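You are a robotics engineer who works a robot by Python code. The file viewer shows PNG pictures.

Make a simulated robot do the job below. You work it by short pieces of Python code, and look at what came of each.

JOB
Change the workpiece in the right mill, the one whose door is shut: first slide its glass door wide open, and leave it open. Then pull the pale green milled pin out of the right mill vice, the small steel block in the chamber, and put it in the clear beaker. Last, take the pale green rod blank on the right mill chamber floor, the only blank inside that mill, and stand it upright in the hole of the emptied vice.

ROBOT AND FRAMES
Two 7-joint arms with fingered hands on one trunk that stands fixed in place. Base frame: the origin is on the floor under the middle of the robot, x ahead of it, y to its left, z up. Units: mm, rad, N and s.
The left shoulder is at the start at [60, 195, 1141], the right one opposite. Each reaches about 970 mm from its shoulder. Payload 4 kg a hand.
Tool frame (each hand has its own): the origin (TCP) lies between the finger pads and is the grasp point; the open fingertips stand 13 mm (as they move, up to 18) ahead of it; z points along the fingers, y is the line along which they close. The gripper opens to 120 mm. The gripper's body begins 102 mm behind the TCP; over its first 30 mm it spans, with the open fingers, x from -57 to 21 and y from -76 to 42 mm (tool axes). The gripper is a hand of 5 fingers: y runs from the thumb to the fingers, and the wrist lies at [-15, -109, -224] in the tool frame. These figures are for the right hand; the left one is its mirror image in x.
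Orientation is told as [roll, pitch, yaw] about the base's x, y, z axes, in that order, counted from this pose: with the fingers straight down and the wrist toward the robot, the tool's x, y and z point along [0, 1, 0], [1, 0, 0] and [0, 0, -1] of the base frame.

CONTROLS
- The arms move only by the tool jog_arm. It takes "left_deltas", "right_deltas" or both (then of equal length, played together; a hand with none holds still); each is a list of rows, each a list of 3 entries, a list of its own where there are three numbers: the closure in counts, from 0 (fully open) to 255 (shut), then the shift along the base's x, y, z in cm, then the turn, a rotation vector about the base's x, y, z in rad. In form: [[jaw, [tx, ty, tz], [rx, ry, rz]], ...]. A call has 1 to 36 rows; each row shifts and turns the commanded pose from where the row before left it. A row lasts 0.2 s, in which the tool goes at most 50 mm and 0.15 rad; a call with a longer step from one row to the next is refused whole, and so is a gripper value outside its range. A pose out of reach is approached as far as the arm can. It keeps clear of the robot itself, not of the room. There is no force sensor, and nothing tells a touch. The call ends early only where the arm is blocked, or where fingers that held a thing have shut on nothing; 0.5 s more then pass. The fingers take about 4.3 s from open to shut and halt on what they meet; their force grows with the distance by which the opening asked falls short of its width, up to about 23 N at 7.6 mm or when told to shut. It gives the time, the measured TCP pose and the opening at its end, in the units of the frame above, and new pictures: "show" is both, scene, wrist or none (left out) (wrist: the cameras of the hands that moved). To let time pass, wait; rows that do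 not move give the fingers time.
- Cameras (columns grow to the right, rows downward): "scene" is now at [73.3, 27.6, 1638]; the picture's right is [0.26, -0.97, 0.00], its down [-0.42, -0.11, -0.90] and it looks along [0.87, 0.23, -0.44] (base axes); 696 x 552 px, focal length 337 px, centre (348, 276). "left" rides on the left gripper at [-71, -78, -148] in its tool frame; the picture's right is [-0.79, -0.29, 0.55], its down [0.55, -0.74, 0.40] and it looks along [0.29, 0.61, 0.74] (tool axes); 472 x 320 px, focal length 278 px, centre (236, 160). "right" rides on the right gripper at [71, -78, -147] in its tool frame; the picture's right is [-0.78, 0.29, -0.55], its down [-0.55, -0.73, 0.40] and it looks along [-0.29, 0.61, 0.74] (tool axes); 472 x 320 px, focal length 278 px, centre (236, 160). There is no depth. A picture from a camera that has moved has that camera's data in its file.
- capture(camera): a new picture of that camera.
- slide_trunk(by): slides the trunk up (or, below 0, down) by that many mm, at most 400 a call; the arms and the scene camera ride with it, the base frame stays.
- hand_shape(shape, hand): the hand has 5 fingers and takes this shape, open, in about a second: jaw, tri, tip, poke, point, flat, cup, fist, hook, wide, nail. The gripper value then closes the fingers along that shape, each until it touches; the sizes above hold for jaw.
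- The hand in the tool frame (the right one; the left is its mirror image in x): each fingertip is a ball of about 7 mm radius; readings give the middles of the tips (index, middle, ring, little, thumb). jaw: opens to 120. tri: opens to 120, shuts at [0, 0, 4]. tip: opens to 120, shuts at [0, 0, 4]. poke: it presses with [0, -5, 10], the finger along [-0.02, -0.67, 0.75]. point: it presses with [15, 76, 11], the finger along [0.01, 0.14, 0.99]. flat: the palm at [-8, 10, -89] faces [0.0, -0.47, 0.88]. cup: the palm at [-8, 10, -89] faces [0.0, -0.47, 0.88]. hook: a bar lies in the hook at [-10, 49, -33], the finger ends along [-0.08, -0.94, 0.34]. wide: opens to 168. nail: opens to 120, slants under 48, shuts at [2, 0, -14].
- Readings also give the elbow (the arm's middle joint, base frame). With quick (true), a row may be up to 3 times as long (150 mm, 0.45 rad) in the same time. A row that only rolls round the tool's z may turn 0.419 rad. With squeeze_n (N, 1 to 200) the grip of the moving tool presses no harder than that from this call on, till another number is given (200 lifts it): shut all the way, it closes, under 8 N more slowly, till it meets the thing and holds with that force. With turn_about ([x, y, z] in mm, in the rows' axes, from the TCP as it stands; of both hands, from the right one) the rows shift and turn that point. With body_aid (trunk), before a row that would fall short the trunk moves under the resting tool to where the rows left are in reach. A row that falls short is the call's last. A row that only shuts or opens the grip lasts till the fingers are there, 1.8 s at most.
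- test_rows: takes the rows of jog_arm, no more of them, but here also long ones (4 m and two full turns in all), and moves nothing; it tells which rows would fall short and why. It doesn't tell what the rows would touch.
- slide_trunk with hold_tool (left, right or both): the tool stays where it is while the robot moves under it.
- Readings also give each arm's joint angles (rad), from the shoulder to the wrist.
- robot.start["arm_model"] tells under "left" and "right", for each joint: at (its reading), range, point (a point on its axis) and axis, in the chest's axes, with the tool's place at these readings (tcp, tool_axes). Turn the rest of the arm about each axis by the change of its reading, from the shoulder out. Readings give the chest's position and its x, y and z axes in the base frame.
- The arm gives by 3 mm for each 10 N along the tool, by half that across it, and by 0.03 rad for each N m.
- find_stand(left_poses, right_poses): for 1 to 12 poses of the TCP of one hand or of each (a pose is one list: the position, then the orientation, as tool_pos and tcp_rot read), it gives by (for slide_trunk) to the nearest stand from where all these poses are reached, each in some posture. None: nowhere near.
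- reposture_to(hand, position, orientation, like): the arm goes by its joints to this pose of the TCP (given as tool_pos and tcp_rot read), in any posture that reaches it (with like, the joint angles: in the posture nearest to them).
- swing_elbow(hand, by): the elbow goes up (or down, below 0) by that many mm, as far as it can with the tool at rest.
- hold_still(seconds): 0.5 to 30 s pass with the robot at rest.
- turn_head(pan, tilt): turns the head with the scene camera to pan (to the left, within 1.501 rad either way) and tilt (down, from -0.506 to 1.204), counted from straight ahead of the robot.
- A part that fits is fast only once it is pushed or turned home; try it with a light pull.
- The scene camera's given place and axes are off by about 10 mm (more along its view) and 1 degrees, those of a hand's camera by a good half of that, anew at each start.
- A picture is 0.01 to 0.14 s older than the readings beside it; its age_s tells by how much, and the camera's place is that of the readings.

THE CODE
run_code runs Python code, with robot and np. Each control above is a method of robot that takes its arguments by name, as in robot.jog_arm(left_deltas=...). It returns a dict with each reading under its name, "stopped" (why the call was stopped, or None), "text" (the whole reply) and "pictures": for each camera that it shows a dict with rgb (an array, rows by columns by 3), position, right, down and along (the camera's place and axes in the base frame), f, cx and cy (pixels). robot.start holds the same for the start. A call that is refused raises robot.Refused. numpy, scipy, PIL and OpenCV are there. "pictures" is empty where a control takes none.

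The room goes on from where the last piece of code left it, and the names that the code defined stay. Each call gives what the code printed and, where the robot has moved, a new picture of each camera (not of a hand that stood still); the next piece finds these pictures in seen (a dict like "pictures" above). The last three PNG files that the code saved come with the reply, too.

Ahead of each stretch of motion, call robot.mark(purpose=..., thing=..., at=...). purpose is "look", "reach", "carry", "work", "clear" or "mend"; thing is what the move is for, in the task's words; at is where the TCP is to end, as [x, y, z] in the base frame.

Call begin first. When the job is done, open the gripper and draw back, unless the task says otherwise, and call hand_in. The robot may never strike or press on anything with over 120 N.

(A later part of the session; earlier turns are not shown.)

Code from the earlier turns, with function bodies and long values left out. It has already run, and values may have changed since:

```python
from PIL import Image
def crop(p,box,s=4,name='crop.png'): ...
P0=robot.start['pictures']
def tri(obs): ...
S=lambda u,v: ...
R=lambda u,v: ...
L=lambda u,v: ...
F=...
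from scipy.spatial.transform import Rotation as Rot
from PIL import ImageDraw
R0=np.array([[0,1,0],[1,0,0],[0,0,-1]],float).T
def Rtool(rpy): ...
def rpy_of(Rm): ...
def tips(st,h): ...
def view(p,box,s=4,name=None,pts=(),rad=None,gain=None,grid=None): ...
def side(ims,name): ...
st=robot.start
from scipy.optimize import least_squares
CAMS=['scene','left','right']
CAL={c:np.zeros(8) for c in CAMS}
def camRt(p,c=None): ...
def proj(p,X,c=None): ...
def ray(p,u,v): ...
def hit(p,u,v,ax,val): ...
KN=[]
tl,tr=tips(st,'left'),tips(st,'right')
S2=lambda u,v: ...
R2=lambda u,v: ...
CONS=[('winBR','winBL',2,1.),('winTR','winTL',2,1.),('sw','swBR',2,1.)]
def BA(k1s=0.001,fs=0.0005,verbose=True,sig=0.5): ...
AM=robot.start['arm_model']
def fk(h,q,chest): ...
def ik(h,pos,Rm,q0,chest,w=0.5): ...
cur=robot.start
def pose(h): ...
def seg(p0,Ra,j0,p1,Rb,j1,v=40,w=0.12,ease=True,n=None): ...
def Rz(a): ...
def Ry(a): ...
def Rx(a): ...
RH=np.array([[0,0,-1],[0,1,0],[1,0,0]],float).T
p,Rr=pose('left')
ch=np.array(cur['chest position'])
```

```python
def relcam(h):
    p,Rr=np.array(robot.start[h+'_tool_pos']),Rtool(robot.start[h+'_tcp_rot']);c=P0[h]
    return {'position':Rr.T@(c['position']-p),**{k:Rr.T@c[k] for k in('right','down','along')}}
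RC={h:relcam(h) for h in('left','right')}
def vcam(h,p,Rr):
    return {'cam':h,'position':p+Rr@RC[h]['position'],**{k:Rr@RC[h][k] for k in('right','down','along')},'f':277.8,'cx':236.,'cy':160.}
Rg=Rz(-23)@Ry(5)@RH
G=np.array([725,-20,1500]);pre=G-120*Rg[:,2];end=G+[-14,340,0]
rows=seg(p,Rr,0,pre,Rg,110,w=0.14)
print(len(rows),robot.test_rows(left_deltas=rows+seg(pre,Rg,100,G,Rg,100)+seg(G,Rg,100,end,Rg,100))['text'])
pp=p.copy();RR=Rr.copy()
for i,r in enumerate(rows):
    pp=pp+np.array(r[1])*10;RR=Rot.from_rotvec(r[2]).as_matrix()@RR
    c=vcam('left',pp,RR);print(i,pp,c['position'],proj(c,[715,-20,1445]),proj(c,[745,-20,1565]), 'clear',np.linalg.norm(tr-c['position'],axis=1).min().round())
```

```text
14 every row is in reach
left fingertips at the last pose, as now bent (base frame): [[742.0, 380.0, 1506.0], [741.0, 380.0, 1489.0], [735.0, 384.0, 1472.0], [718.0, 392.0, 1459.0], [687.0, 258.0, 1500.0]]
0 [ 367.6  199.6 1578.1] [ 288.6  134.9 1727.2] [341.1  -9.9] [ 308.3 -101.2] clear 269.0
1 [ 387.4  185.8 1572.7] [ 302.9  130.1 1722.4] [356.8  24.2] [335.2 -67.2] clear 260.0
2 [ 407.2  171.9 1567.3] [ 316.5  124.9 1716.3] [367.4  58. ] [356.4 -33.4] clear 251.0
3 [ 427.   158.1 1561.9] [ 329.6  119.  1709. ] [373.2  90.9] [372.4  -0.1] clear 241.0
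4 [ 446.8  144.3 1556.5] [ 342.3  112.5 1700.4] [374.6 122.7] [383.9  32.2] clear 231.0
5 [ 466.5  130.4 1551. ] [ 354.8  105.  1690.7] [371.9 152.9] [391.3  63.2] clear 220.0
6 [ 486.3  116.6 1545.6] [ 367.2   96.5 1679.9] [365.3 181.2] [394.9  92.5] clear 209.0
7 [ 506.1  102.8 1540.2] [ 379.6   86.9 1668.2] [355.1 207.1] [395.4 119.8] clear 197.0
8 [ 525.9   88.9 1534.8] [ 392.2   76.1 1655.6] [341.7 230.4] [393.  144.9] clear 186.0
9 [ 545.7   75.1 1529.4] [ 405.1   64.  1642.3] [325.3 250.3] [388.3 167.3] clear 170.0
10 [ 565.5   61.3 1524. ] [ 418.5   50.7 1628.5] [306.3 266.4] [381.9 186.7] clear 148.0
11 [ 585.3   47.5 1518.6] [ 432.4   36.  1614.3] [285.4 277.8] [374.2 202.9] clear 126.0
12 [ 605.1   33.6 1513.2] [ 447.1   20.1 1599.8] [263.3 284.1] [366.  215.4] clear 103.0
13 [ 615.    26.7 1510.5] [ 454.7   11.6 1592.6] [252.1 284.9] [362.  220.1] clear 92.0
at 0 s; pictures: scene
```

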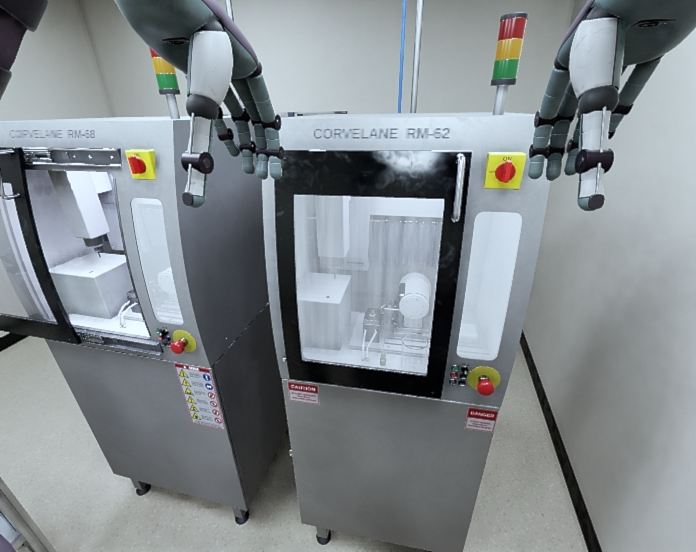

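```python
LOG=[]
def go(rows,h='left',**kw):
    global cur
    r=robot.jog_arm(**{h+'_deltas':rows},show='both',**kw);cur=r
    for k in r['pictures']:r['pictures'][k]['cam']=k
    LOG.append(r)
    print(len(LOG)-1,'stopped',r['stopped'],r[h+'_tool_pos'],r[h+'_tcp_rot'],'gap',r[h+'_finger_gap'],'q',r[h+'_joint angles'],'elbow',r[h+'_elbow'],'chest',r['chest position'])
    return r
robot.mark(purpose='reach',thing="handle of the right mill's glass door",at=[725,-20,1500])
r=go(rows[:8])
print(r['text'])
view(r['pictures']['left'],(290,70,472,260),6,'a.png')
```

```text
0 stopped None [505.3, 105.1, 1539.9] [-0.866, -0.229, 0.684] gap 89.9 q [0.066, -0.291, 0.698, 1.728, -0.813, 0.836, 1.663] elbow [-15.3, 288.2, 1477.0] chest [0.9, -0.2, 1140.7]
t: 3.1
left_tool_pos: [505.3, 105.1, 1539.9]
left_tcp_rot: [-0.866, -0.229, 0.684]
left_finger_gap: 89.9
left_shape: jaw
left_fingertips: [[-6.5, 52.0, 4.6], [11.5, 52.0, 4.3], [27.0, 52.7, -0.2], [41.8, 55.0, -15.0], [-0.3, -52.1, 3.9]]
left_joint angles: [0.066, -0.291, 0.698, 1.728, -0.813, 0.836, 1.663]
left_elbow: [-15.3, 288.2, 1477.0]
right_tool_pos: [405.2, -83.5, 1580.3]
right_tcp_rot: [0.0, 0.002, 0.0]
right_finger_gap: 119.6
right_shape: jaw
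right_fingertips: [[6.9, 67.1, 5.0], [-10.9, 67.4, 5.0], [-27.4, 67.6, 0.0], [-42.9, 69.1, -18.0], [0.6, -67.6, 2.5]]
right_joint angles: [-1.054, 0.33, -0.012, 0.641, -0.782, 1.951, 0.539]
right_elbow: [134.5, -180.7, 1489.4]
left joints allow a turn about the tool's z of: [2.443, -1.396]
trunk travel left (down, up): [-563.0, 27.0]
chest position: [0.9, -0.2, 1140.7]
chest axes: [[1.0, 0.0, -0.0007], [0.0, 1.0, -0.0003], [0.0007, 0.0003, 1.0]]
head pan, tilt: [0.258, 0.45]
at 3 s; pictures: scene, left, a.png
```

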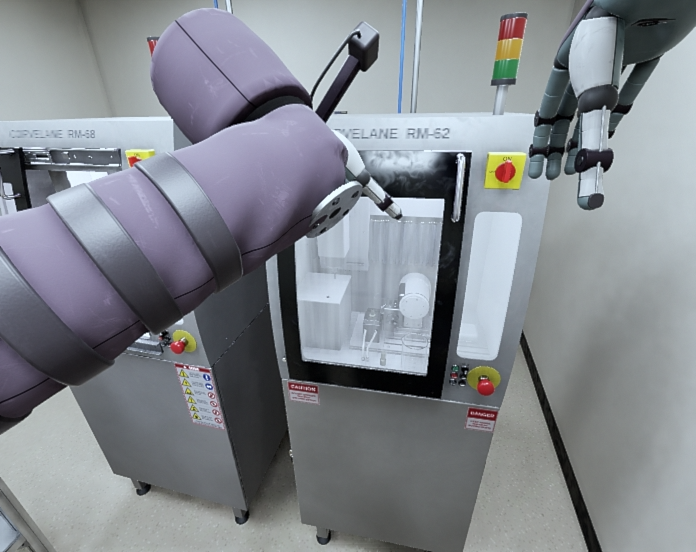

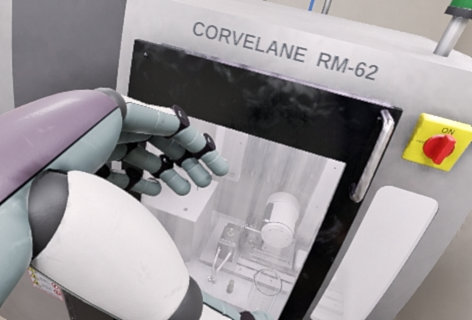

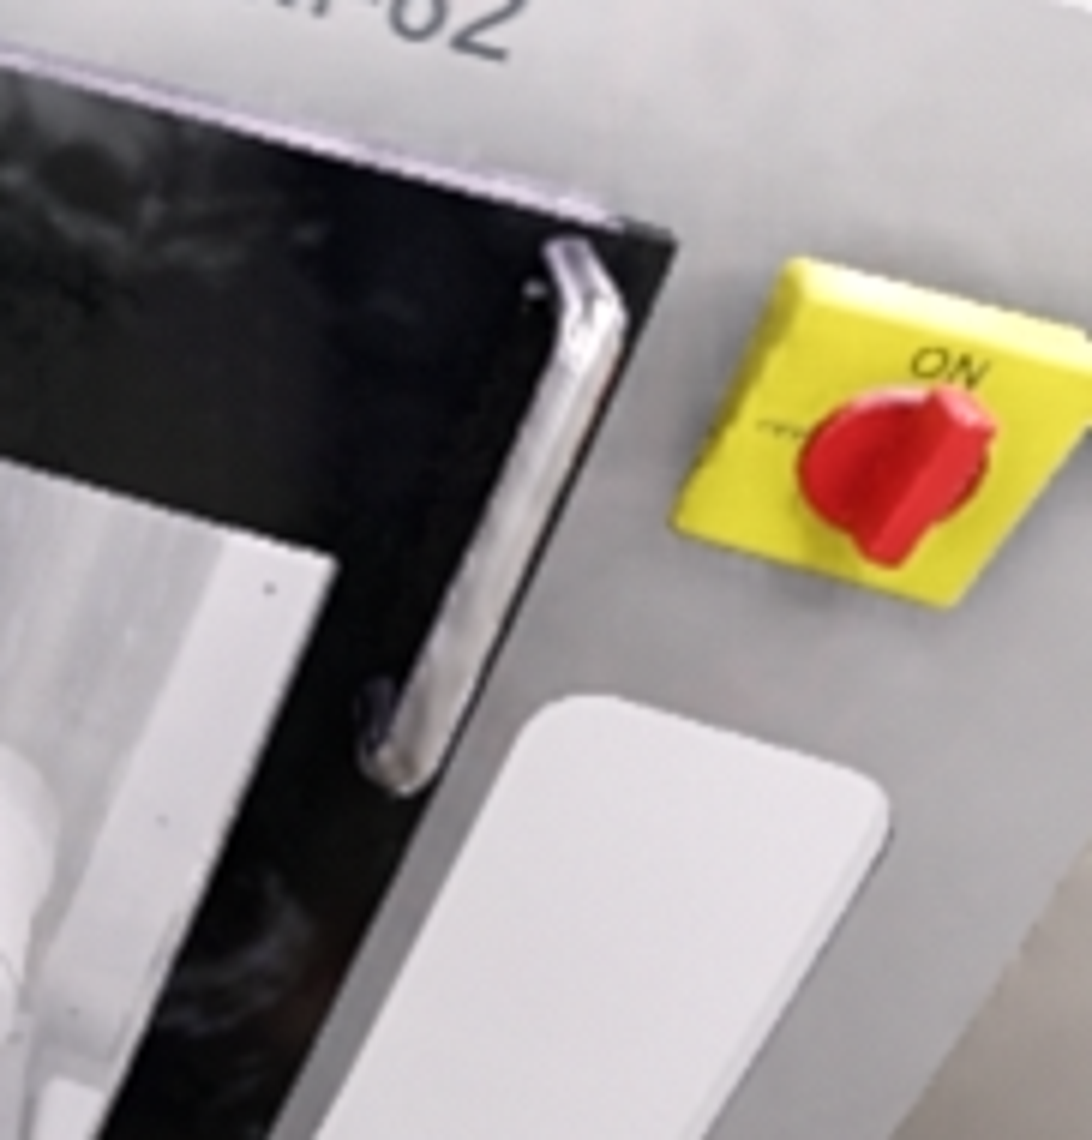

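```python
L1p=LOG[0]['pictures']['left']
L1=lambda u,v:(L1p,290+u/6,70+v/6)
F['winTR'].append(L1(336,561));F['sw'].append(L1(671,526));F['swBR'].append(L1(955,608))
F['doorTR']=[S2(468,155),L1(678,243)]
F['screwTR']=[S2(327,243),L1(535,289)]
del F['hbot']
F['hb']=[S2(327,750),R2(247,372),L1(408,762)]
F['ht']=[S2(375,215),L1(595,320)]
X=BA(0.01,0.002)
view(L1p,(160,130,330,310),6,'a.png',list(tips(LOG[0],'left'))+[X[n] for n in('pin','blank','hole','boxc','beaker','cyl')])
view(L1p,(110,0,400,110),4,'b.png')
view(P0['scene'],(270,110,480,180),6,'c.png')
```

```text
scene [  0.9   4.7 -10.1] [-0.2, 0.21, 1.17] [0.0063, 0.0004]
left [ 8.6 -5.9  1.3] [-0.35, -0.27, -0.4] [-0.0024, -0.0007]
right [  0.3   2.8 -15.9] [-0.62, -0.05, 0.01] [-0.0076, -0.0001]
cost 34.689603561813044
winBR [ 732.6    1.6 1043. ] [[-0.4, -0.1], [-0.1, -0.1], [0.5, -0.3]]
winBL [ 718.2  324.6 1043.1] [[0.1, 0.5], [-0.1, -0.2], [-0.1, -0.2]]
winTR [ 774.8    3.4 1473. ] [[0.0, 0.6], [-0.4, -0.5], [0.7, -0.0]]
winTL [ 761.4  325.8 1473. ] [[-0.2, 0.1], [0.1, -0.1]]
doorBR [738.7 -40.3 972.2] [[-0.2, 0.2], [-0.3, 0.0], [0.0, -0.5]]
estop [ 741.6 -139.9 1029.1] [[0.2, -0.1], [-0.0, 0.2], [-0.2, 0.0]]
blank [826.  123.3 996.1] [[0.1, 0.0], [-0.0, -0.3], [0.2, 0.2]]
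pin [ 918.4  172.5 1087.4] [[-0.2, -0.3], [0.4, 0.2], [0.0, 0.4]]
hole [ 873.6  296.  1154.9] [[0.1, 0.1], [-0.1, -0.0], [-0.1, -0.2]]
boxc [ 851.3  254.6 1150.3] [[-0.4, -0.1], [0.3, -0.1], [0.3, 0.1]]
sw [ 817.8  -74.4 1489.3] [[-0.2, 0.1], [0.0, -0.1], [0.1, 0.0]]
beaker [ 828.5   38.1 1073.2] [[0.0, -0.1], [0.0, 0.2], [-0.2, -0.0]]
cyl [ 946.3   52.5 1113.1] [[-0.2, -0.3], [0.3, 0.4], [-0.2, 0.3]]
swBR [ 821.  -142.9 1489.3] [[0.0, 0.1], [-0.0, -0.2], [0.1, 0.1]]
swTR [ 826.3 -144.  1553.7] [[0.2, 0.0], [-0.2, -0.1]]
estop2 [ 690.9  687.1 1045.3] [[1.1, 0.1], [-0.9, 0.9]]
dot2 [850.6 650.  965.8] [[-0.3, -0.0], [0.2, -0.2]]
doorTR [ 809.2  -40.4 1560.3] [[0.0, -0.0], [-0.0, 0.0]]
screwTR [ 797.5  -13.5 1543.9] [[0.7, -0.5], [-0.5, 0.2]]
hb [ 739.7  -22.6 1446. ] [[0.3, -0.5], [0.1, 0.6], [-0.5, -0.2]]
ht [ 760.4  -19.3 1553.3] [[-0.1, 0.1], [0.1, -0.0]]
[[-0.8, 0.1], [-0.1, -0.4], [-1.0, -0.5], [-0.1, 0.6], [0.9, -0.8], [-1.3, 1.0], [-0.7, -0.0], [0.2, 0.3], [0.9, -0.0], [0.2, -0.7], [0.5, 0.7], [0.3, 0.7], [-0.3, 0.4], [1.6, -0.8], [-0.1, 0.2]]
at 3 s; pictures: a.png, b.png, c.png
```

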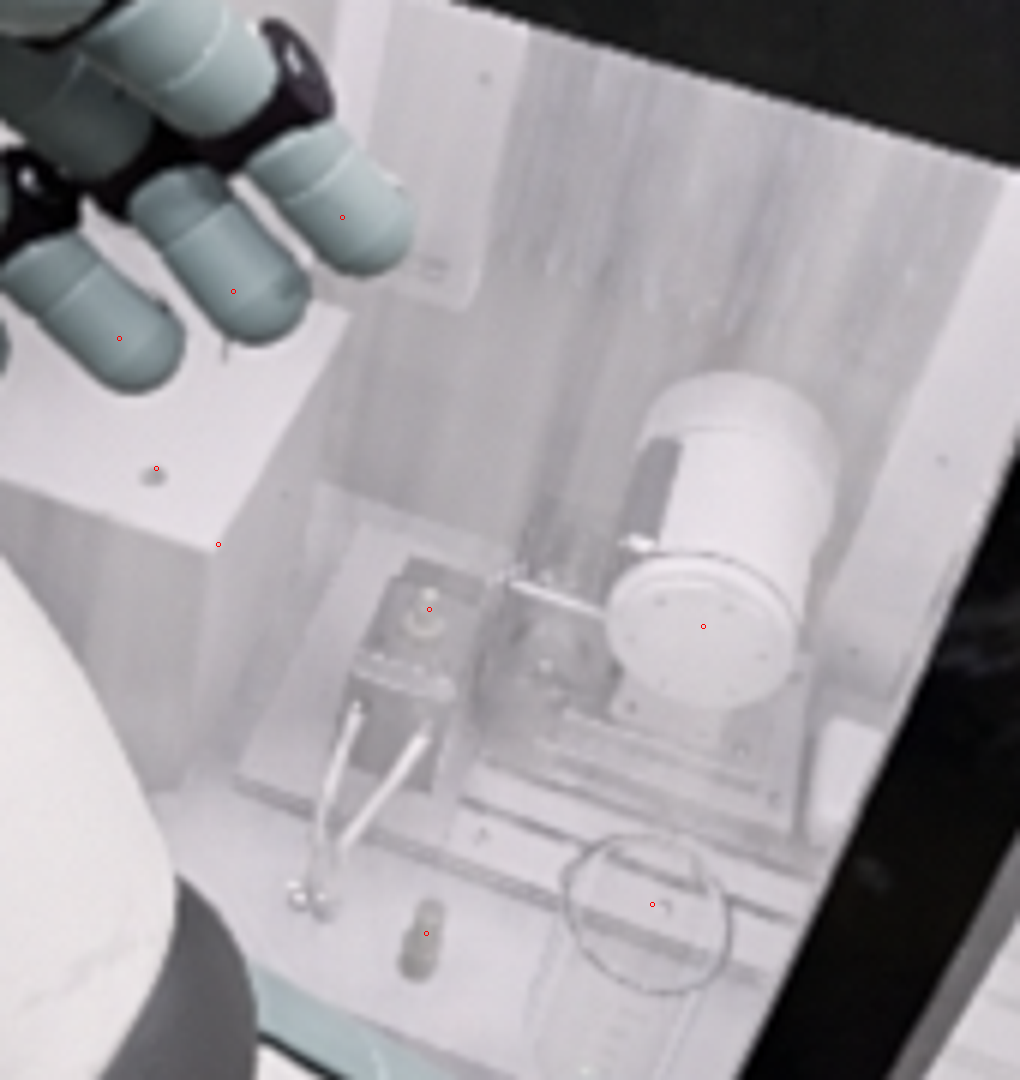

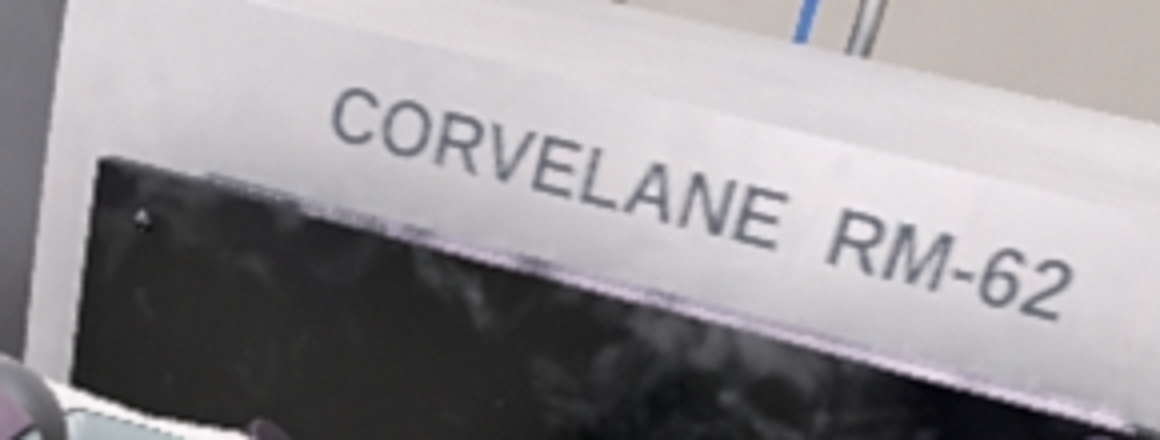

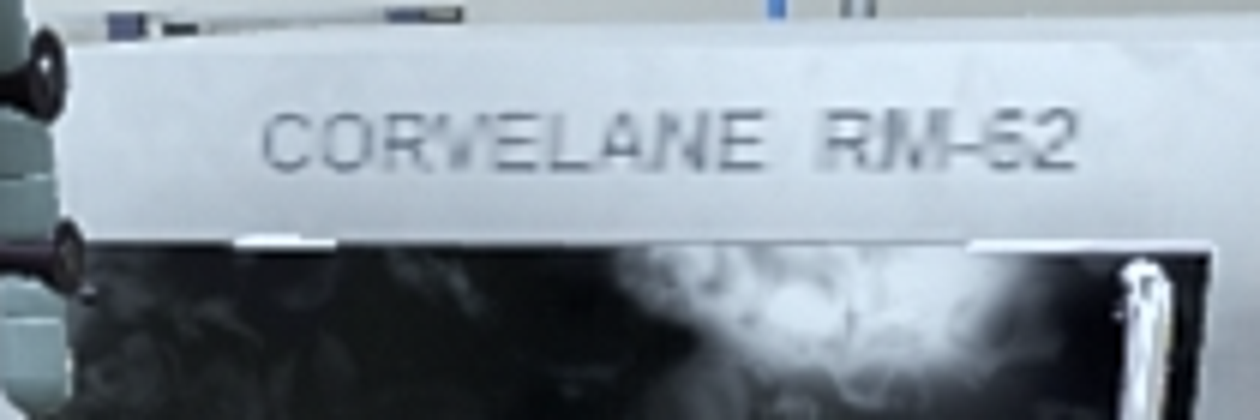

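```python
La=lambda u,v:(L1p,160+u/6,130+v/6)
F['hole'].append(La(153,475));F['boxc'].append(La(216,552));F['blank'].append(La(423,940));F['beaker'].append(La(647,913))
for i,(u,v) in enumerate([(360,224),(258,292),(131,340)]):KN.append((*La(u,v),tips(LOG[0],'left')[i],1.2))
F['screwTL']=[(L1p,110+143/4,217/4),(P0['scene'],270+87/6,110+294/6)]
CONS.append(('screwTL','screwTR',2,1.))
X=BA(0.01,0.002,False);print(X['hb'],X['ht'],X['winTR'],X['screwTR'],X['screwTL'])
Rg=Rz(-24)@RH
G=np.array([750,-22,1497]);pre=G-75*Rg[:,2]
p,Rr=pose('left')
rows=seg(p,Rr,63,pre,Rg,150,w=0.13)
t=robot.test_rows(left_deltas=rows+seg(pre,Rg,150,G,Rg,160)+seg(G,Rg,160,G+[-15,350,0],Rg,160));print(t['text'])
if 'every row' in t['text']:
    r=go(rows);view(r['pictures']['left'],(150,120,472,320),4,'a.png',[X['hb'],X['ht'],X['winTR'],X['screwTR'],X['doorTR'],X['sw']]+list(tips(r,'left')))
```

```text
scene [  0.8   4.9 -10.1] [-0.16, 0.23, 1.13] [0.0065, 0.0007]
left [ 6.3 -6.2  1.4] [-0.43, 0.05, -0.26] [-0.0022, -0.0009]
right [  0.7   1.9 -18.2] [-0.86, -0.17, -0.03] [-0.0046, -0.0002]
cost 41.616173597011866
[ 736.3  -22.2 1447.3] [ 757.1  -18.9 1554. ] [ 770.9    3.6 1474.3] [ 789.8  -12.6 1546. ] [ 776.5  347.5 1546.3]
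every row is in reach
left fingertips at the last pose, as now bent (base frame): [[762.0, 371.0, 1504.0], [762.0, 371.0, 1487.0], [758.0, 374.0, 1471.0], [745.0, 382.0, 1456.0], [718.0, 276.0, 1498.0]]
1 stopped None [681.5, 6.0, 1496.5] [-1.568, 0.0, 1.149] gap 49.3 q [0.316, 0.817, 1.461, 1.756, -2.485, 1.546, 3.007] elbow [320.4, 316.4, 1350.2] chest [0.8, 0.4, 1140.6]
at 6 s; pictures: scene, left, a.png
```

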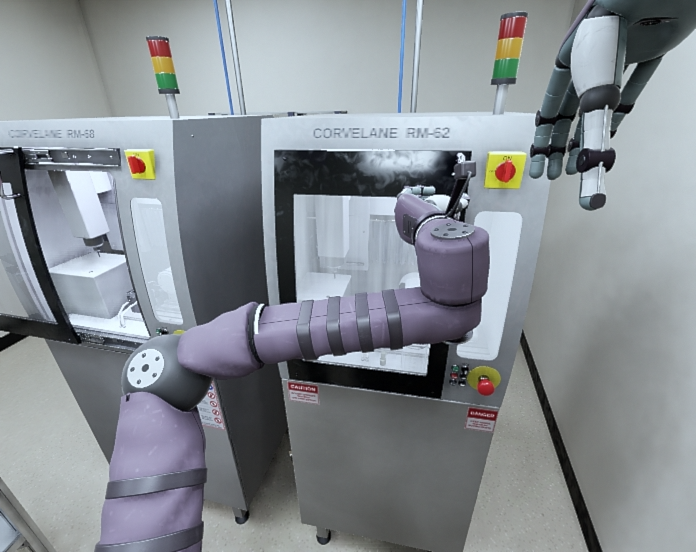

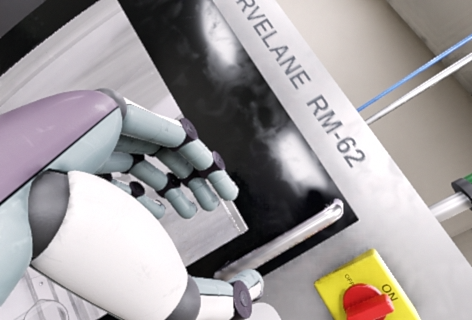

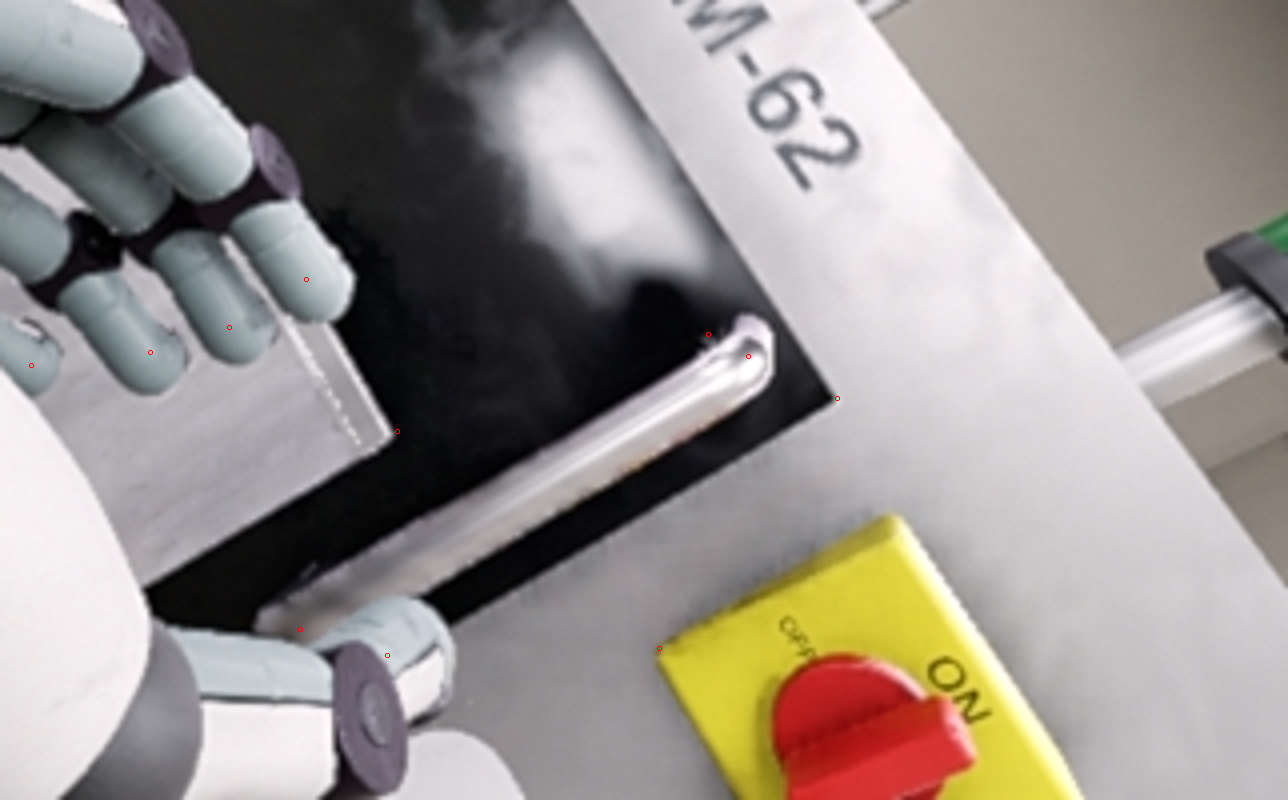

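```python
L2p=LOG[1]['pictures']['left'];L2=lambda u,v:(L2p,150+u/4,120+v/4)
F['winTR'].append(L2(397,438));F['doorTR'].append(L2(836,401));F['sw'].append(L2(656,653));F['ht'].append(L2(747,363))
for i,(u,v) in zip([0,1,2,4],[(314,283),(236,326),(150,356),(400,655)]):KN.append((*L2(u,v),tips(LOG[1],'left')[i],1.5))
X=BA(0.01,0.002,False);print(X['hb'],X['ht'],X['winTR'],X['screwTR'],X['screwTL'],X['doorTR'],X['winTL'],X['winBR'],X['winBL'])
B=X['hb']+(X['ht']-X['hb'])*(1497-X['hb'][2])/(X['ht'][2]-X['hb'][2]);print(B)
print(hit(L2p,150+545/4,120+482/4,0,B[0]))
G=B+3*Rg[:,2]
p,Rr=pose('left')
if abs(B[0]-746)<6:
    robot.mark(purpose='reach',thing="handle of the right mill's glass door",at=G.round().tolist())
    rows=seg(p,Rr,150,G,Rg,172,v=25)+[[255,[0,0,0],[0,0,0]]]
    r=go(rows);print(r['left_fingertips']);view(r['pictures']['left'],(100,100,472,320),3,'a.png',[X['hb'],X['ht'],X['winTR'],X['doorTR']]+list(tips(r,'left')))
```

```text
scene [  0.5   3.6 -10.4] [-0.39, 0.24, 1.19] [0.0048, 0.0005]
left [ 5.6 -6.4  2.8] [-0.5, 0.11, -0.19] [-0.0022, -0.0011]
right [  0.9   1.6 -17.3] [-0.94, -0.2, -0.02] [-0.0048, -0.0002]
cost 45.21660653956547
[ 739.3  -22.6 1444.7] [ 761.2  -19.5 1551.8] [ 775.     3.  1471.3] [ 793.2  -12.9 1543.9] [ 780.2  349.4 1544.3] [ 806.6  -40.  1559.6] [ 760.7  325.3 1471.4] [ 727.8    1.5 1044.2] [ 714.   323.  1044.3]
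[ 750.   -21.1 1497. ]
[ 750.   -20.1 1505.5]
2 stopped None [755.2, -23.6, 1496.4] [-1.567, -0.001, 1.15] gap 0.1 q [0.119, 0.906, 1.286, 1.456, -2.541, 1.408, 2.964] elbow [343.4, 265.6, 1338.3] chest [2.0, -0.3, 1140.5]
[[-7.3, 4.1, 5.0], [10.9, 2.8, 2.1], [26.4, 0.5, -0.5], [42.9, 5.3, -14.4], [0.2, -4.0, 2.7]]
at 9 s; pictures: scene, left, a.png
```

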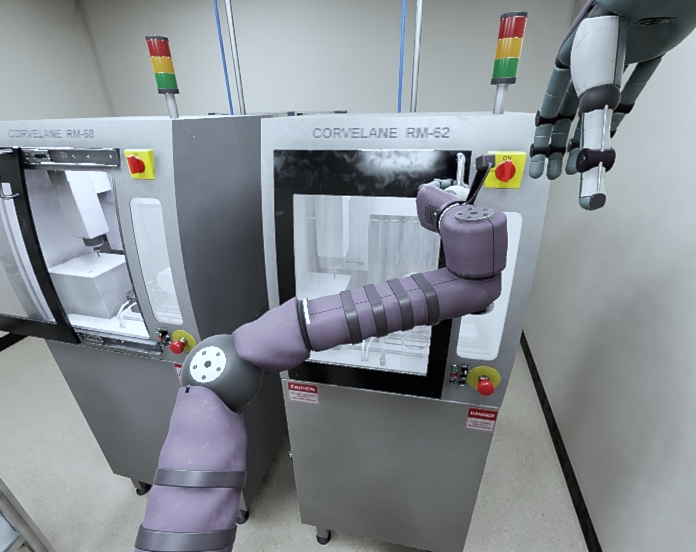

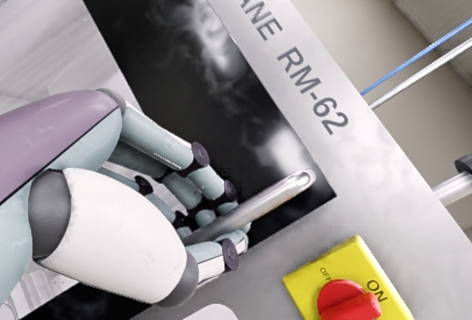

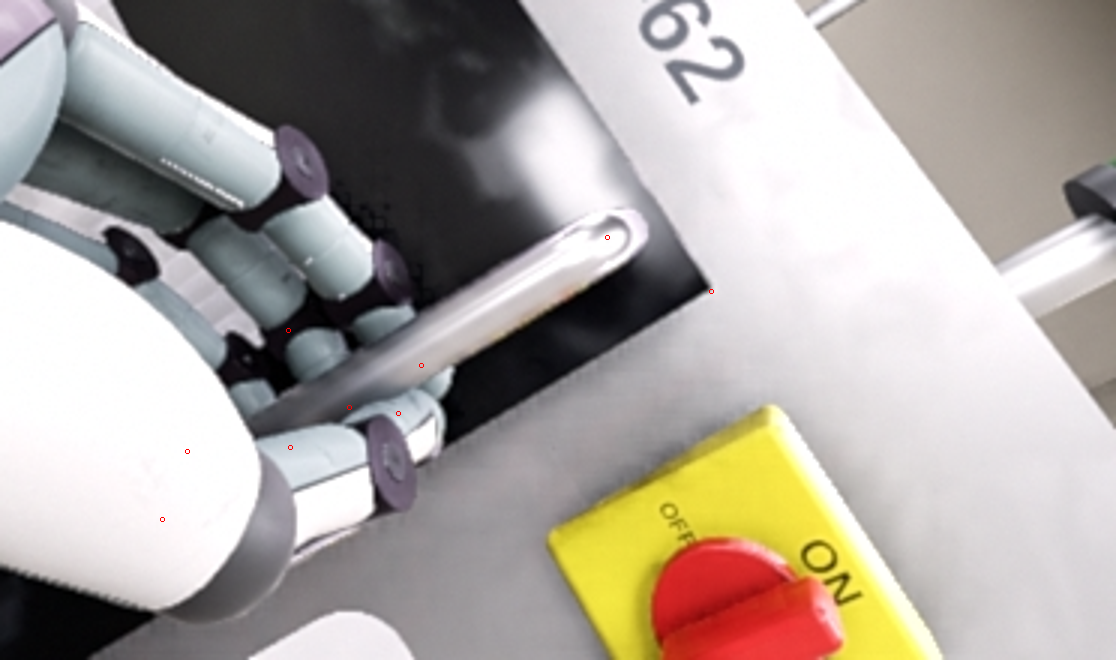

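```python
a=hit(P0['scene'],323/4,120+893/4,2,975);b=hit(P0['scene'],650/4,120+938/4,2,985);print(a,b,X['estop2'],X['doorBR'],X['estop'],np.linalg.norm(a-b))
U=np.array([-0.041,1,0]);U/=np.linalg.norm(U)
p,Rr=pose('left');pG=p.copy()
robot.mark(purpose='work',thing="glass door of the right mill",at=(p+U*330).round().tolist())
r=go(seg(p,Rr,255,p+U*260,Rr,255,v=22));print(r['left_fingertips'],p+U*260)
```

```text
[ 708.9 1087.5  975. ] [710.1 774.6 985. ] [ 689.8  686.4 1043.5] [732.5 -40.3 974.9] [ 735.6 -139.3 1031.3] 313.13567763267935
3 stopped None [743.8, 235.5, 1497.0] [-1.575, 0.003, 1.151] gap 0.1 q [0.881, 0.815, 1.689, 1.714, -2.475, 1.087, 2.859] elbow [250.8, 437.1, 1312.2] chest [1.8, -0.0, 1140.3]
[[-3.1, 4.0, 5.4], [10.4, 0.7, 1.5], [26.4, 0.5, -0.5], [42.2, 3.6, -14.6], [1.1, -3.8, 1.9]] [ 744.5  236.2 1496.4]
at 12 s; pictures: scene, left
```

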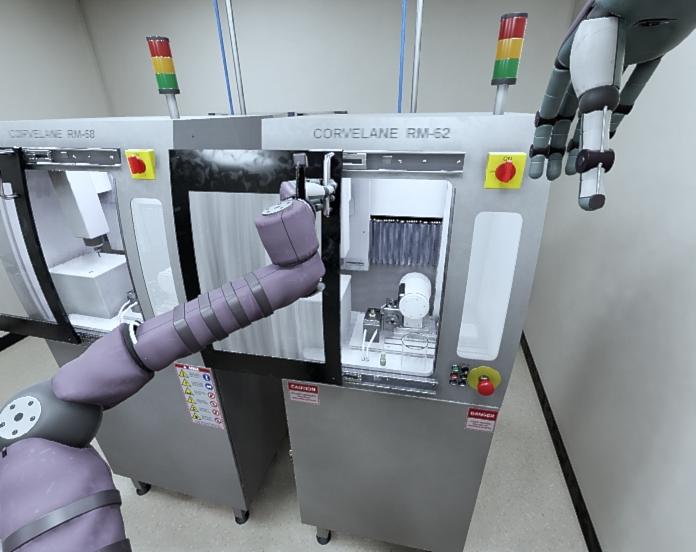

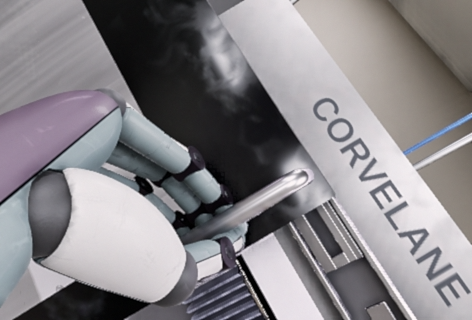

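```python
S3p=LOG[3]['pictures']['scene']
print('estop2',hit(P0['scene'],708/4,120+908/4,2,1031))
view(S3p,(140,300,260,400),9,'a.png')
side([view(S3p,(320,135,480,195),5),view(S3p,(0,135,140,195),5)],'b.png')
view(S3p,(320,260,460,400),8,'c.png')
```

```text
estop2 [ 702.6  704.7 1031. ]
at 12 s; pictures: a.png, b.png, c.png
```

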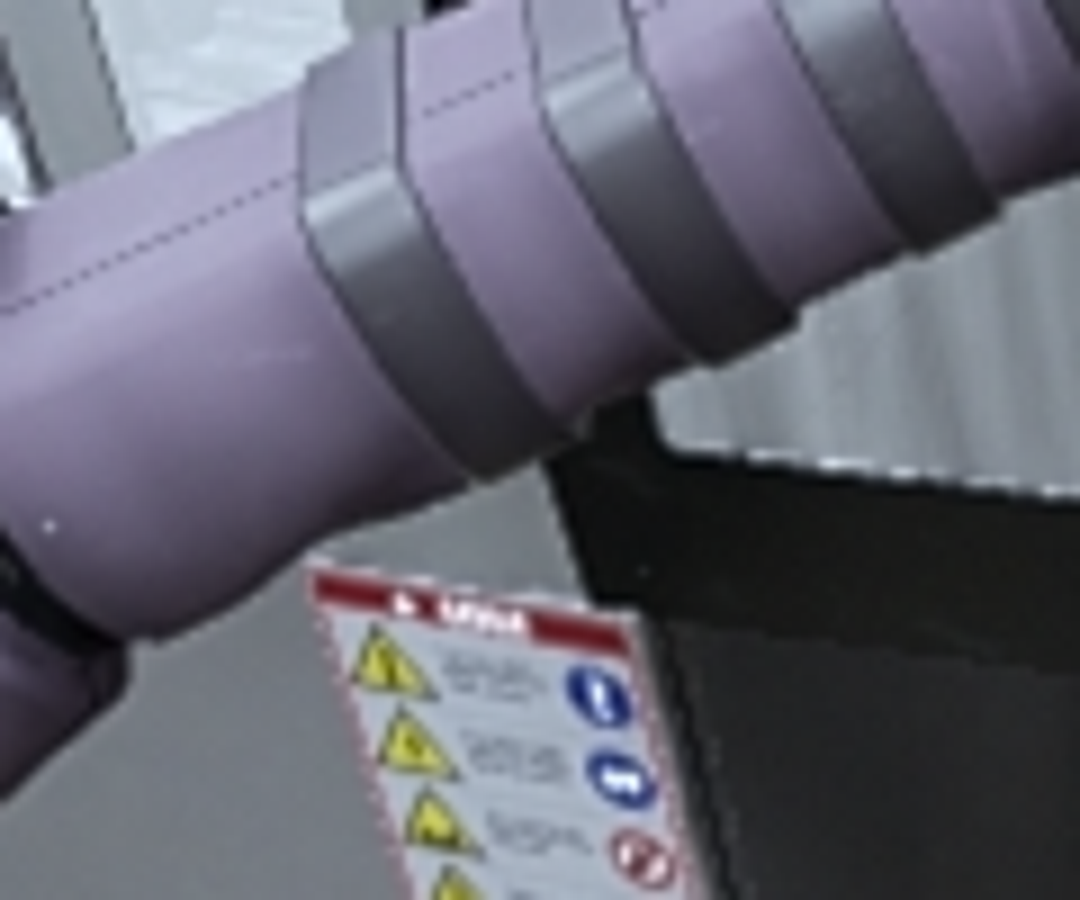

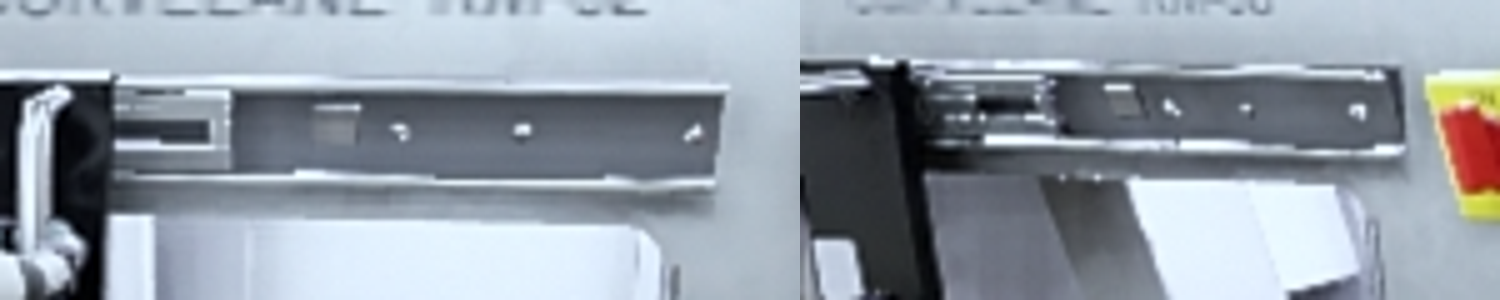

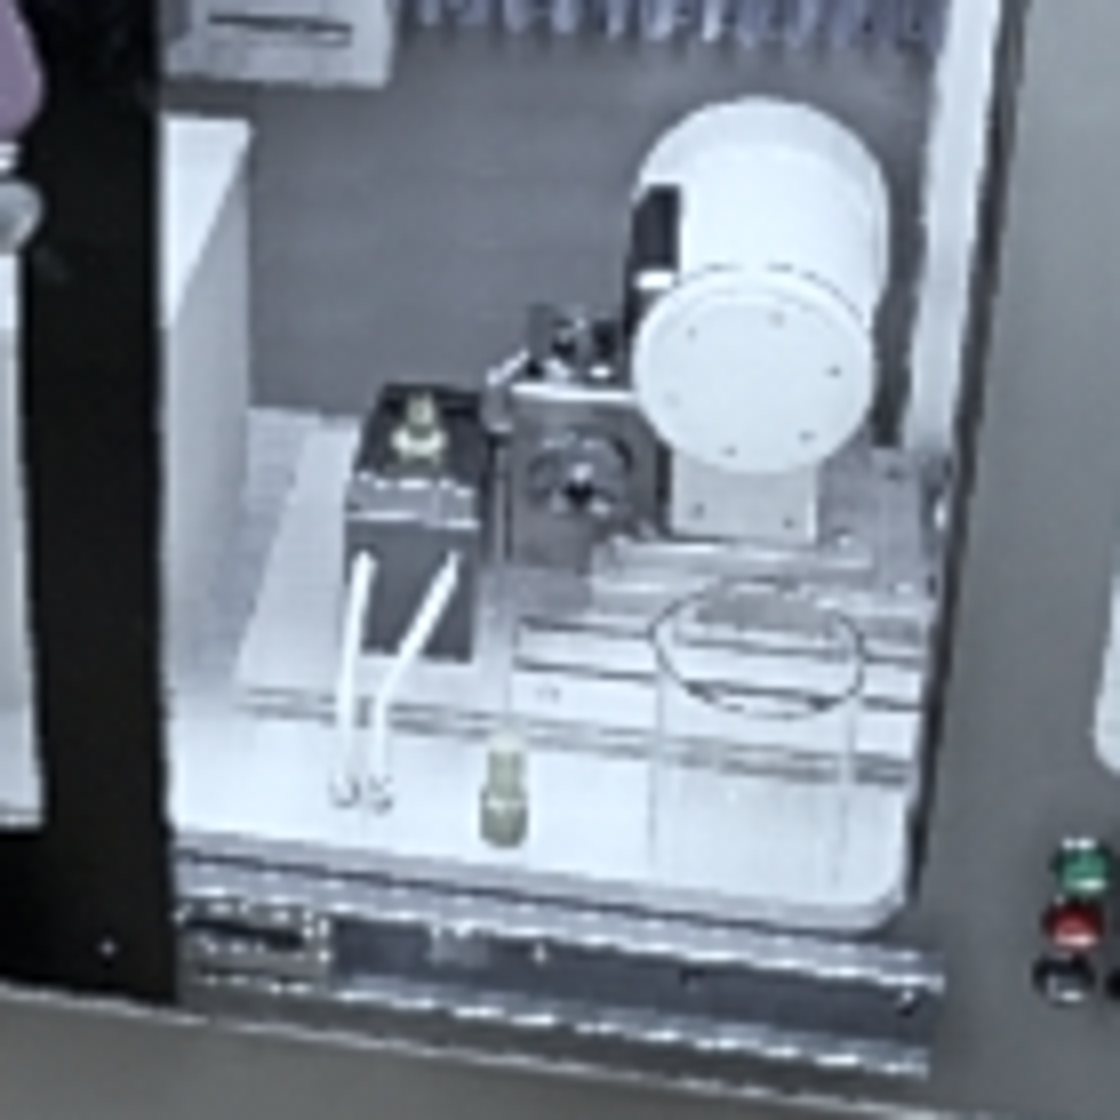

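```python
N=np.array([1,0.041,0]);N/=np.linalg.norm(N)
def hitp(p,u,v,n,X0):
    o,d=ray(p,u,v);return o+d*((np.array(X0)-o)@n)/(d@n)
for u,v in[(722,130),(693,133),(522,131),(400,131),(336,125),(232,130)]:print('R',hitp(S3p,320+u/5,135+v/5,N,[818,-40,0]))
print('R door',hitp(S3p,320+112/5,135+78/5,N,X['doorTR']))
for u,v in[(1400,110),(1357,110),(1246,108),(1172,106),(1122,102),(1057,105)]:print('L',hitp(S3p,(u-800)/5,135+v/5,N,[818,-40,0]))
print('L door',hitp(S3p,(907-800)/5,135+63/5,N,X['doorTR']+[8,0,0]))
print('door left edge',hitp(S3p,140+548/9,300+465/9,N,X['winBR']),hitp(S3p,140+592/9,300+598/9,N,X['doorBR']))
print('estop plate',hitp(P0['scene'],260+896/4,130+995/4,N,[760,-139,0]))
```

```text
R [ 817.5  -28.8 1540.7]
R [ 817.1  -17.6 1539.5]
R [ 814.3   50.4 1539.6]
R [ 812.2  100.6 1539.1]
R [ 811.1  127.5 1541.3]
R [ 809.3  172.  1538.8]
R door [ 795.9  221.1 1560.8]
L [ 784.   790.  1541.5]
L [ 782.9  815.2 1541.2]
L [ 780.2  881.1 1541.5]
L [ 778.4  926.  1542. ]
L [ 777.2  956.1 1543.7]
L [ 775.5  997.8 1541.8]
L door [ 768.7 1078.6 1562.1]
door left edge [ 702.2  625.5 1028.7] [705.2 624.8 972.4]
estop plate [ 759.9 -137.5 1036.3]
at 12 s; pictures: none, as the robot has not moved
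```

```python
rows=[[255,(U*d/10).tolist(),[0,0,0]] for d in(8,10,8,5,4)]
r=go(rows);print(r['left_fingertips'],pG+U*295)
side([view(r['pictures']['scene'],(290,135,370,225),6),view(r['pictures']['scene'],(160,300,250,390),6)],'a.png')
side([view(LOG[3]['pictures']['left'],(160,140,360,300),3),view(r['pictures']['left'],(160,140,360,300),3)],'b.png')
```

```text
4 stopped None [743.7, 268.8, 1497.4] [-1.575, 0.003, 1.151] gap 0.1 q [0.956, 0.826, 1.733, 1.705, -2.459, 1.033, 2.82] elbow [240.4, 453.0, 1305.6] chest [1.8, -0.1, 1140.3]
[[-4.0, 4.1, 4.8], [10.4, 0.7, 1.5], [26.4, 0.5, -0.5], [42.2, 3.6, -14.6], [1.1, -3.8, 1.9]] [ 743.1  271.2 1496.4]
at 14 s; pictures: scene, left, a.png, b.png
```

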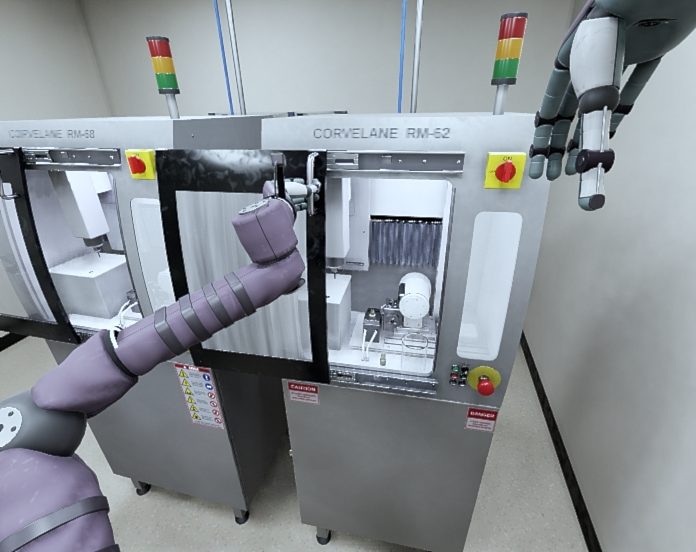

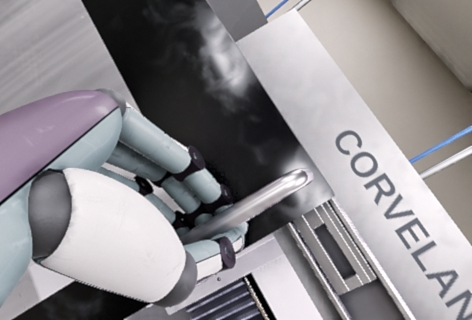

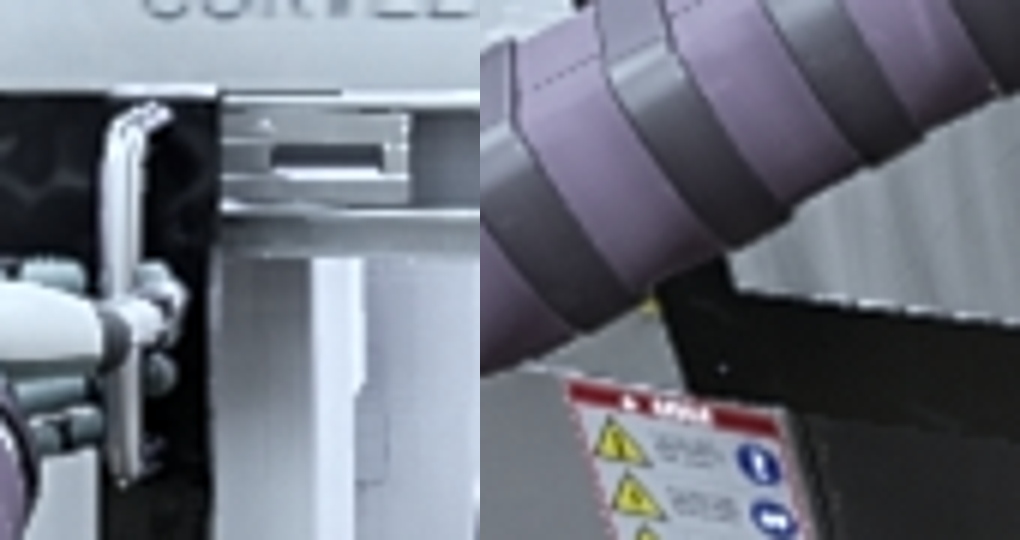

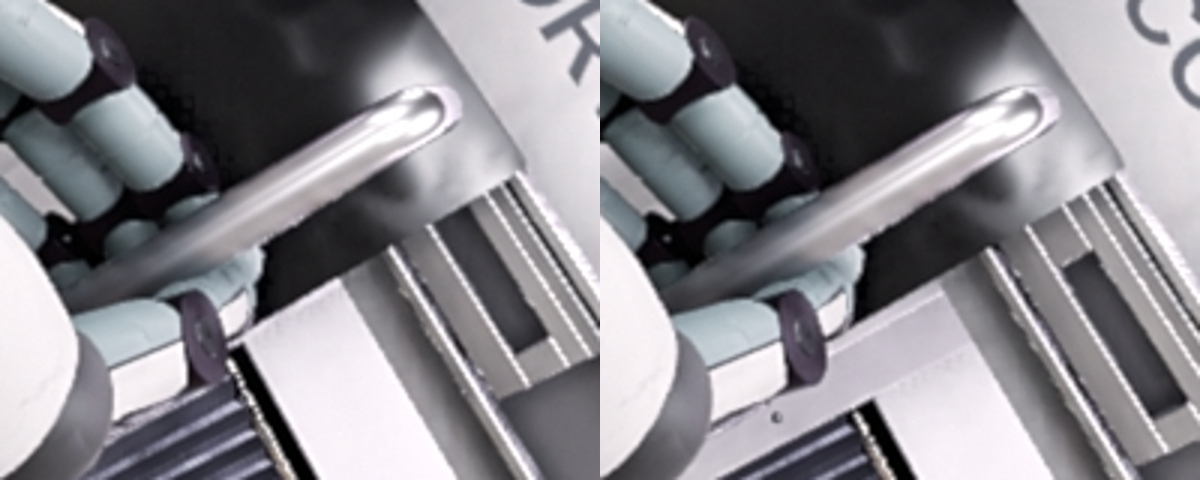

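```python
rows=[[255,(U*d/10).tolist(),[0,0,0]] for d in(3,3,2)]
r=go(rows);print(r['left_fingertips'])
side([view(LOG[4]['pictures']['scene'],(290,135,370,225),6),view(r['pictures']['scene'],(290,135,370,225),6)],'a.png')
side([view(LOG[4]['pictures']['left'],(200,110,400,300),3),view(r['pictures']['left'],(200,110,400,300),3)],'b.png')
```

```text
5 stopped None [744.0, 273.2, 1497.8] [-1.576, 0.003, 1.148] gap 0.1 q [0.97, 0.829, 1.74, 1.703, -2.457, 1.021, 2.812] elbow [235.2, 456.0, 1307.3] chest [2.2, -0.7, 1142.0]
[[-4.0, 4.1, 4.8], [10.4, 0.7, 1.5], [26.4, 0.5, -0.5], [43.0, 3.7, -15.1], [1.1, -3.8, 1.9]]
at 15 s; pictures: scene, left, a.png, b.png
```

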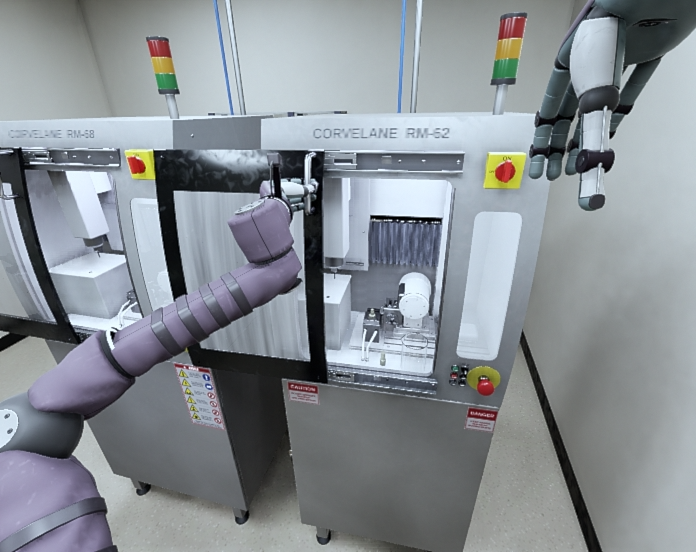

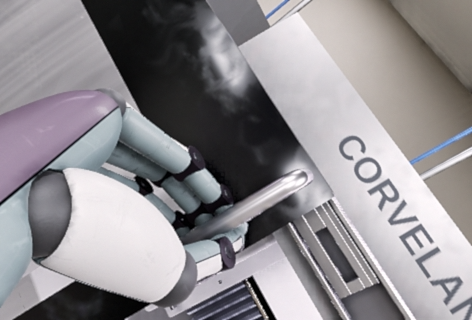

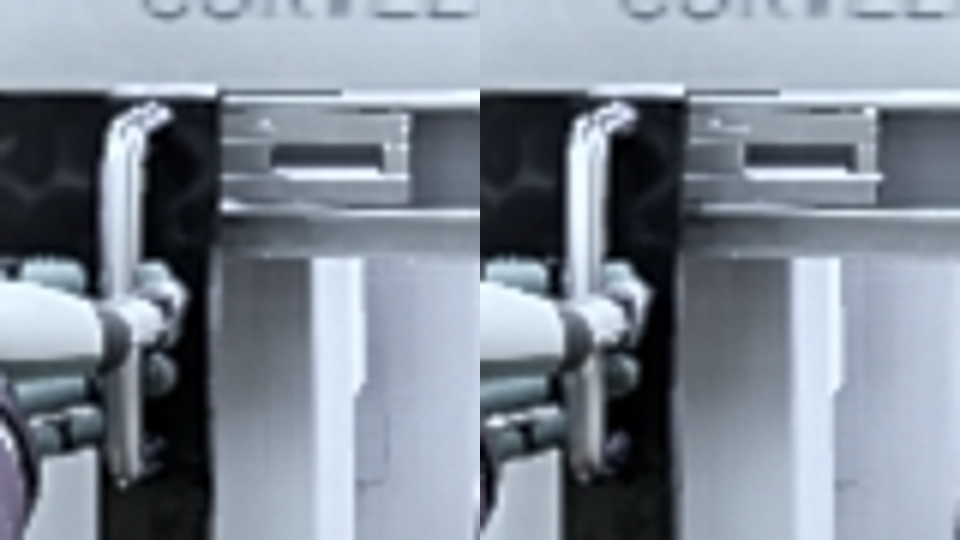

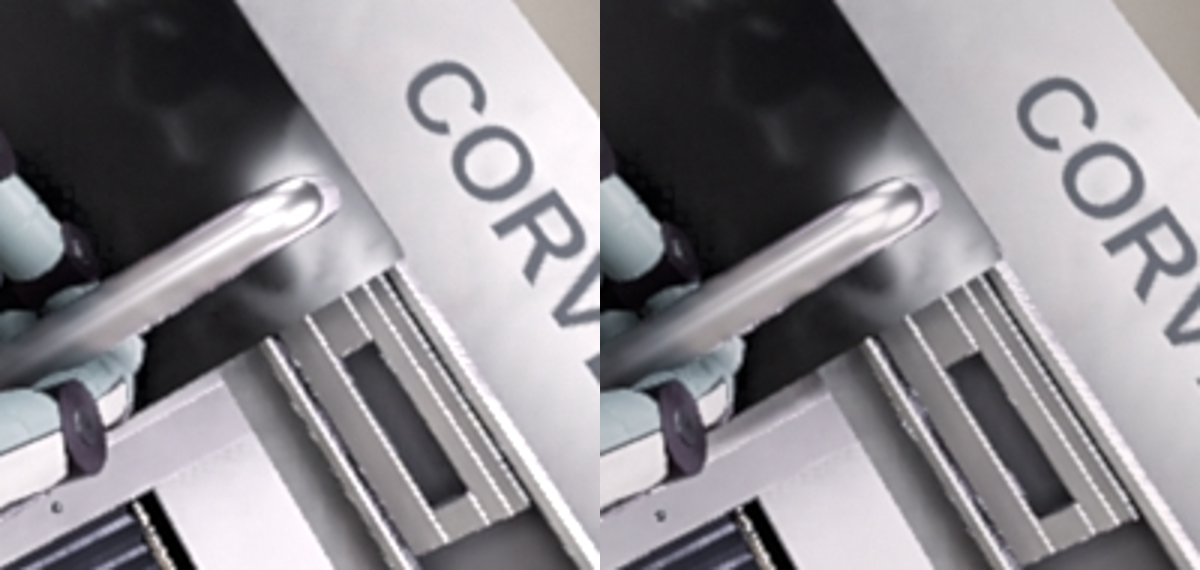

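```python
print(LOG[4]['chest axes'],LOG[5]['chest axes'])
S5p=LOG[5]['pictures']['scene']
for u,v in[(1000,10),(950,500),(905,880),(880,915),(500,880),(200,835),(940,975),(500,920)]:print(u,v,hitp(S3p,320+u/8,260+v/8,N,[750,0,0]))
for n in('pin','blank','boxc','beaker','cyl'):print(n,X[n])
for nm,(u,v) in{'bbot':(503,830),'bstep':(503,798),'btop':(507,742)}.items():print(nm,hit(S3p,320+u/8,260+v/8,0,X['blank'][0]))
for nm,(u,v) in{'pbot':(419,450),'pstep':(419,437),'ptop':(422,398)}.items():print(nm,hit(S3p,320+u/8,260+v/8,0,X['pin'][0]))
view(S5p,(310,160,470,400),5,'a.png')
ims=[]
for i in(0,1,4):
    pts=fk('left',LOG[i]['left_joint angles'],np.array(LOG[i]['chest position']))[2]
    ims.append(view(LOG[i]['pictures']['scene'],(100,0,520,420),1,None,[pts[5],pts[6]],55))
side(ims,'b.png')
```

```text
[[1.0, 0.0, -0.0016], [0.0, 1.0, -0.0003], [0.0016, 0.0003, 1.0]] [[1.0, -0.0003, -0.0016], [0.0003, 1.0, 0.0001], [0.0016, -0.0001, 1.0]]
1000 10 [ 750.5  -11.2 1346.1]
950 500 [ 750.6  -13.7 1190.6]
905 880 [ 750.6  -14.1 1047.8]
880 915 [ 750.3   -7.8 1032.4]
500 880 [ 745.4  112.7 1026.7]
200 835 [ 741.3  212.8 1029.5]
940 975 [ 751.2  -28.3 1011. ]
500 920 [ 745.4  112.2 1009.8]
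pin [ 912.1  171.1 1088.6]
blank [820.2 122.4 997.8]
boxc [ 846.5  252.8 1150.8]
beaker [ 821.7   37.9 1075.2]
cyl [ 939.3   51.8 1114.4]
bbot [820.2 121.9 982.7]
bstep [820.2 122.4 997.2]
btop [ 820.2  121.7 1022.4]
pbot [ 912.1  170.8 1078.8]
pstep [ 912.1  170.8 1084.6]
ptop [ 912.1  170.  1101.9]
at 15 s; pictures: a.png, b.png
```

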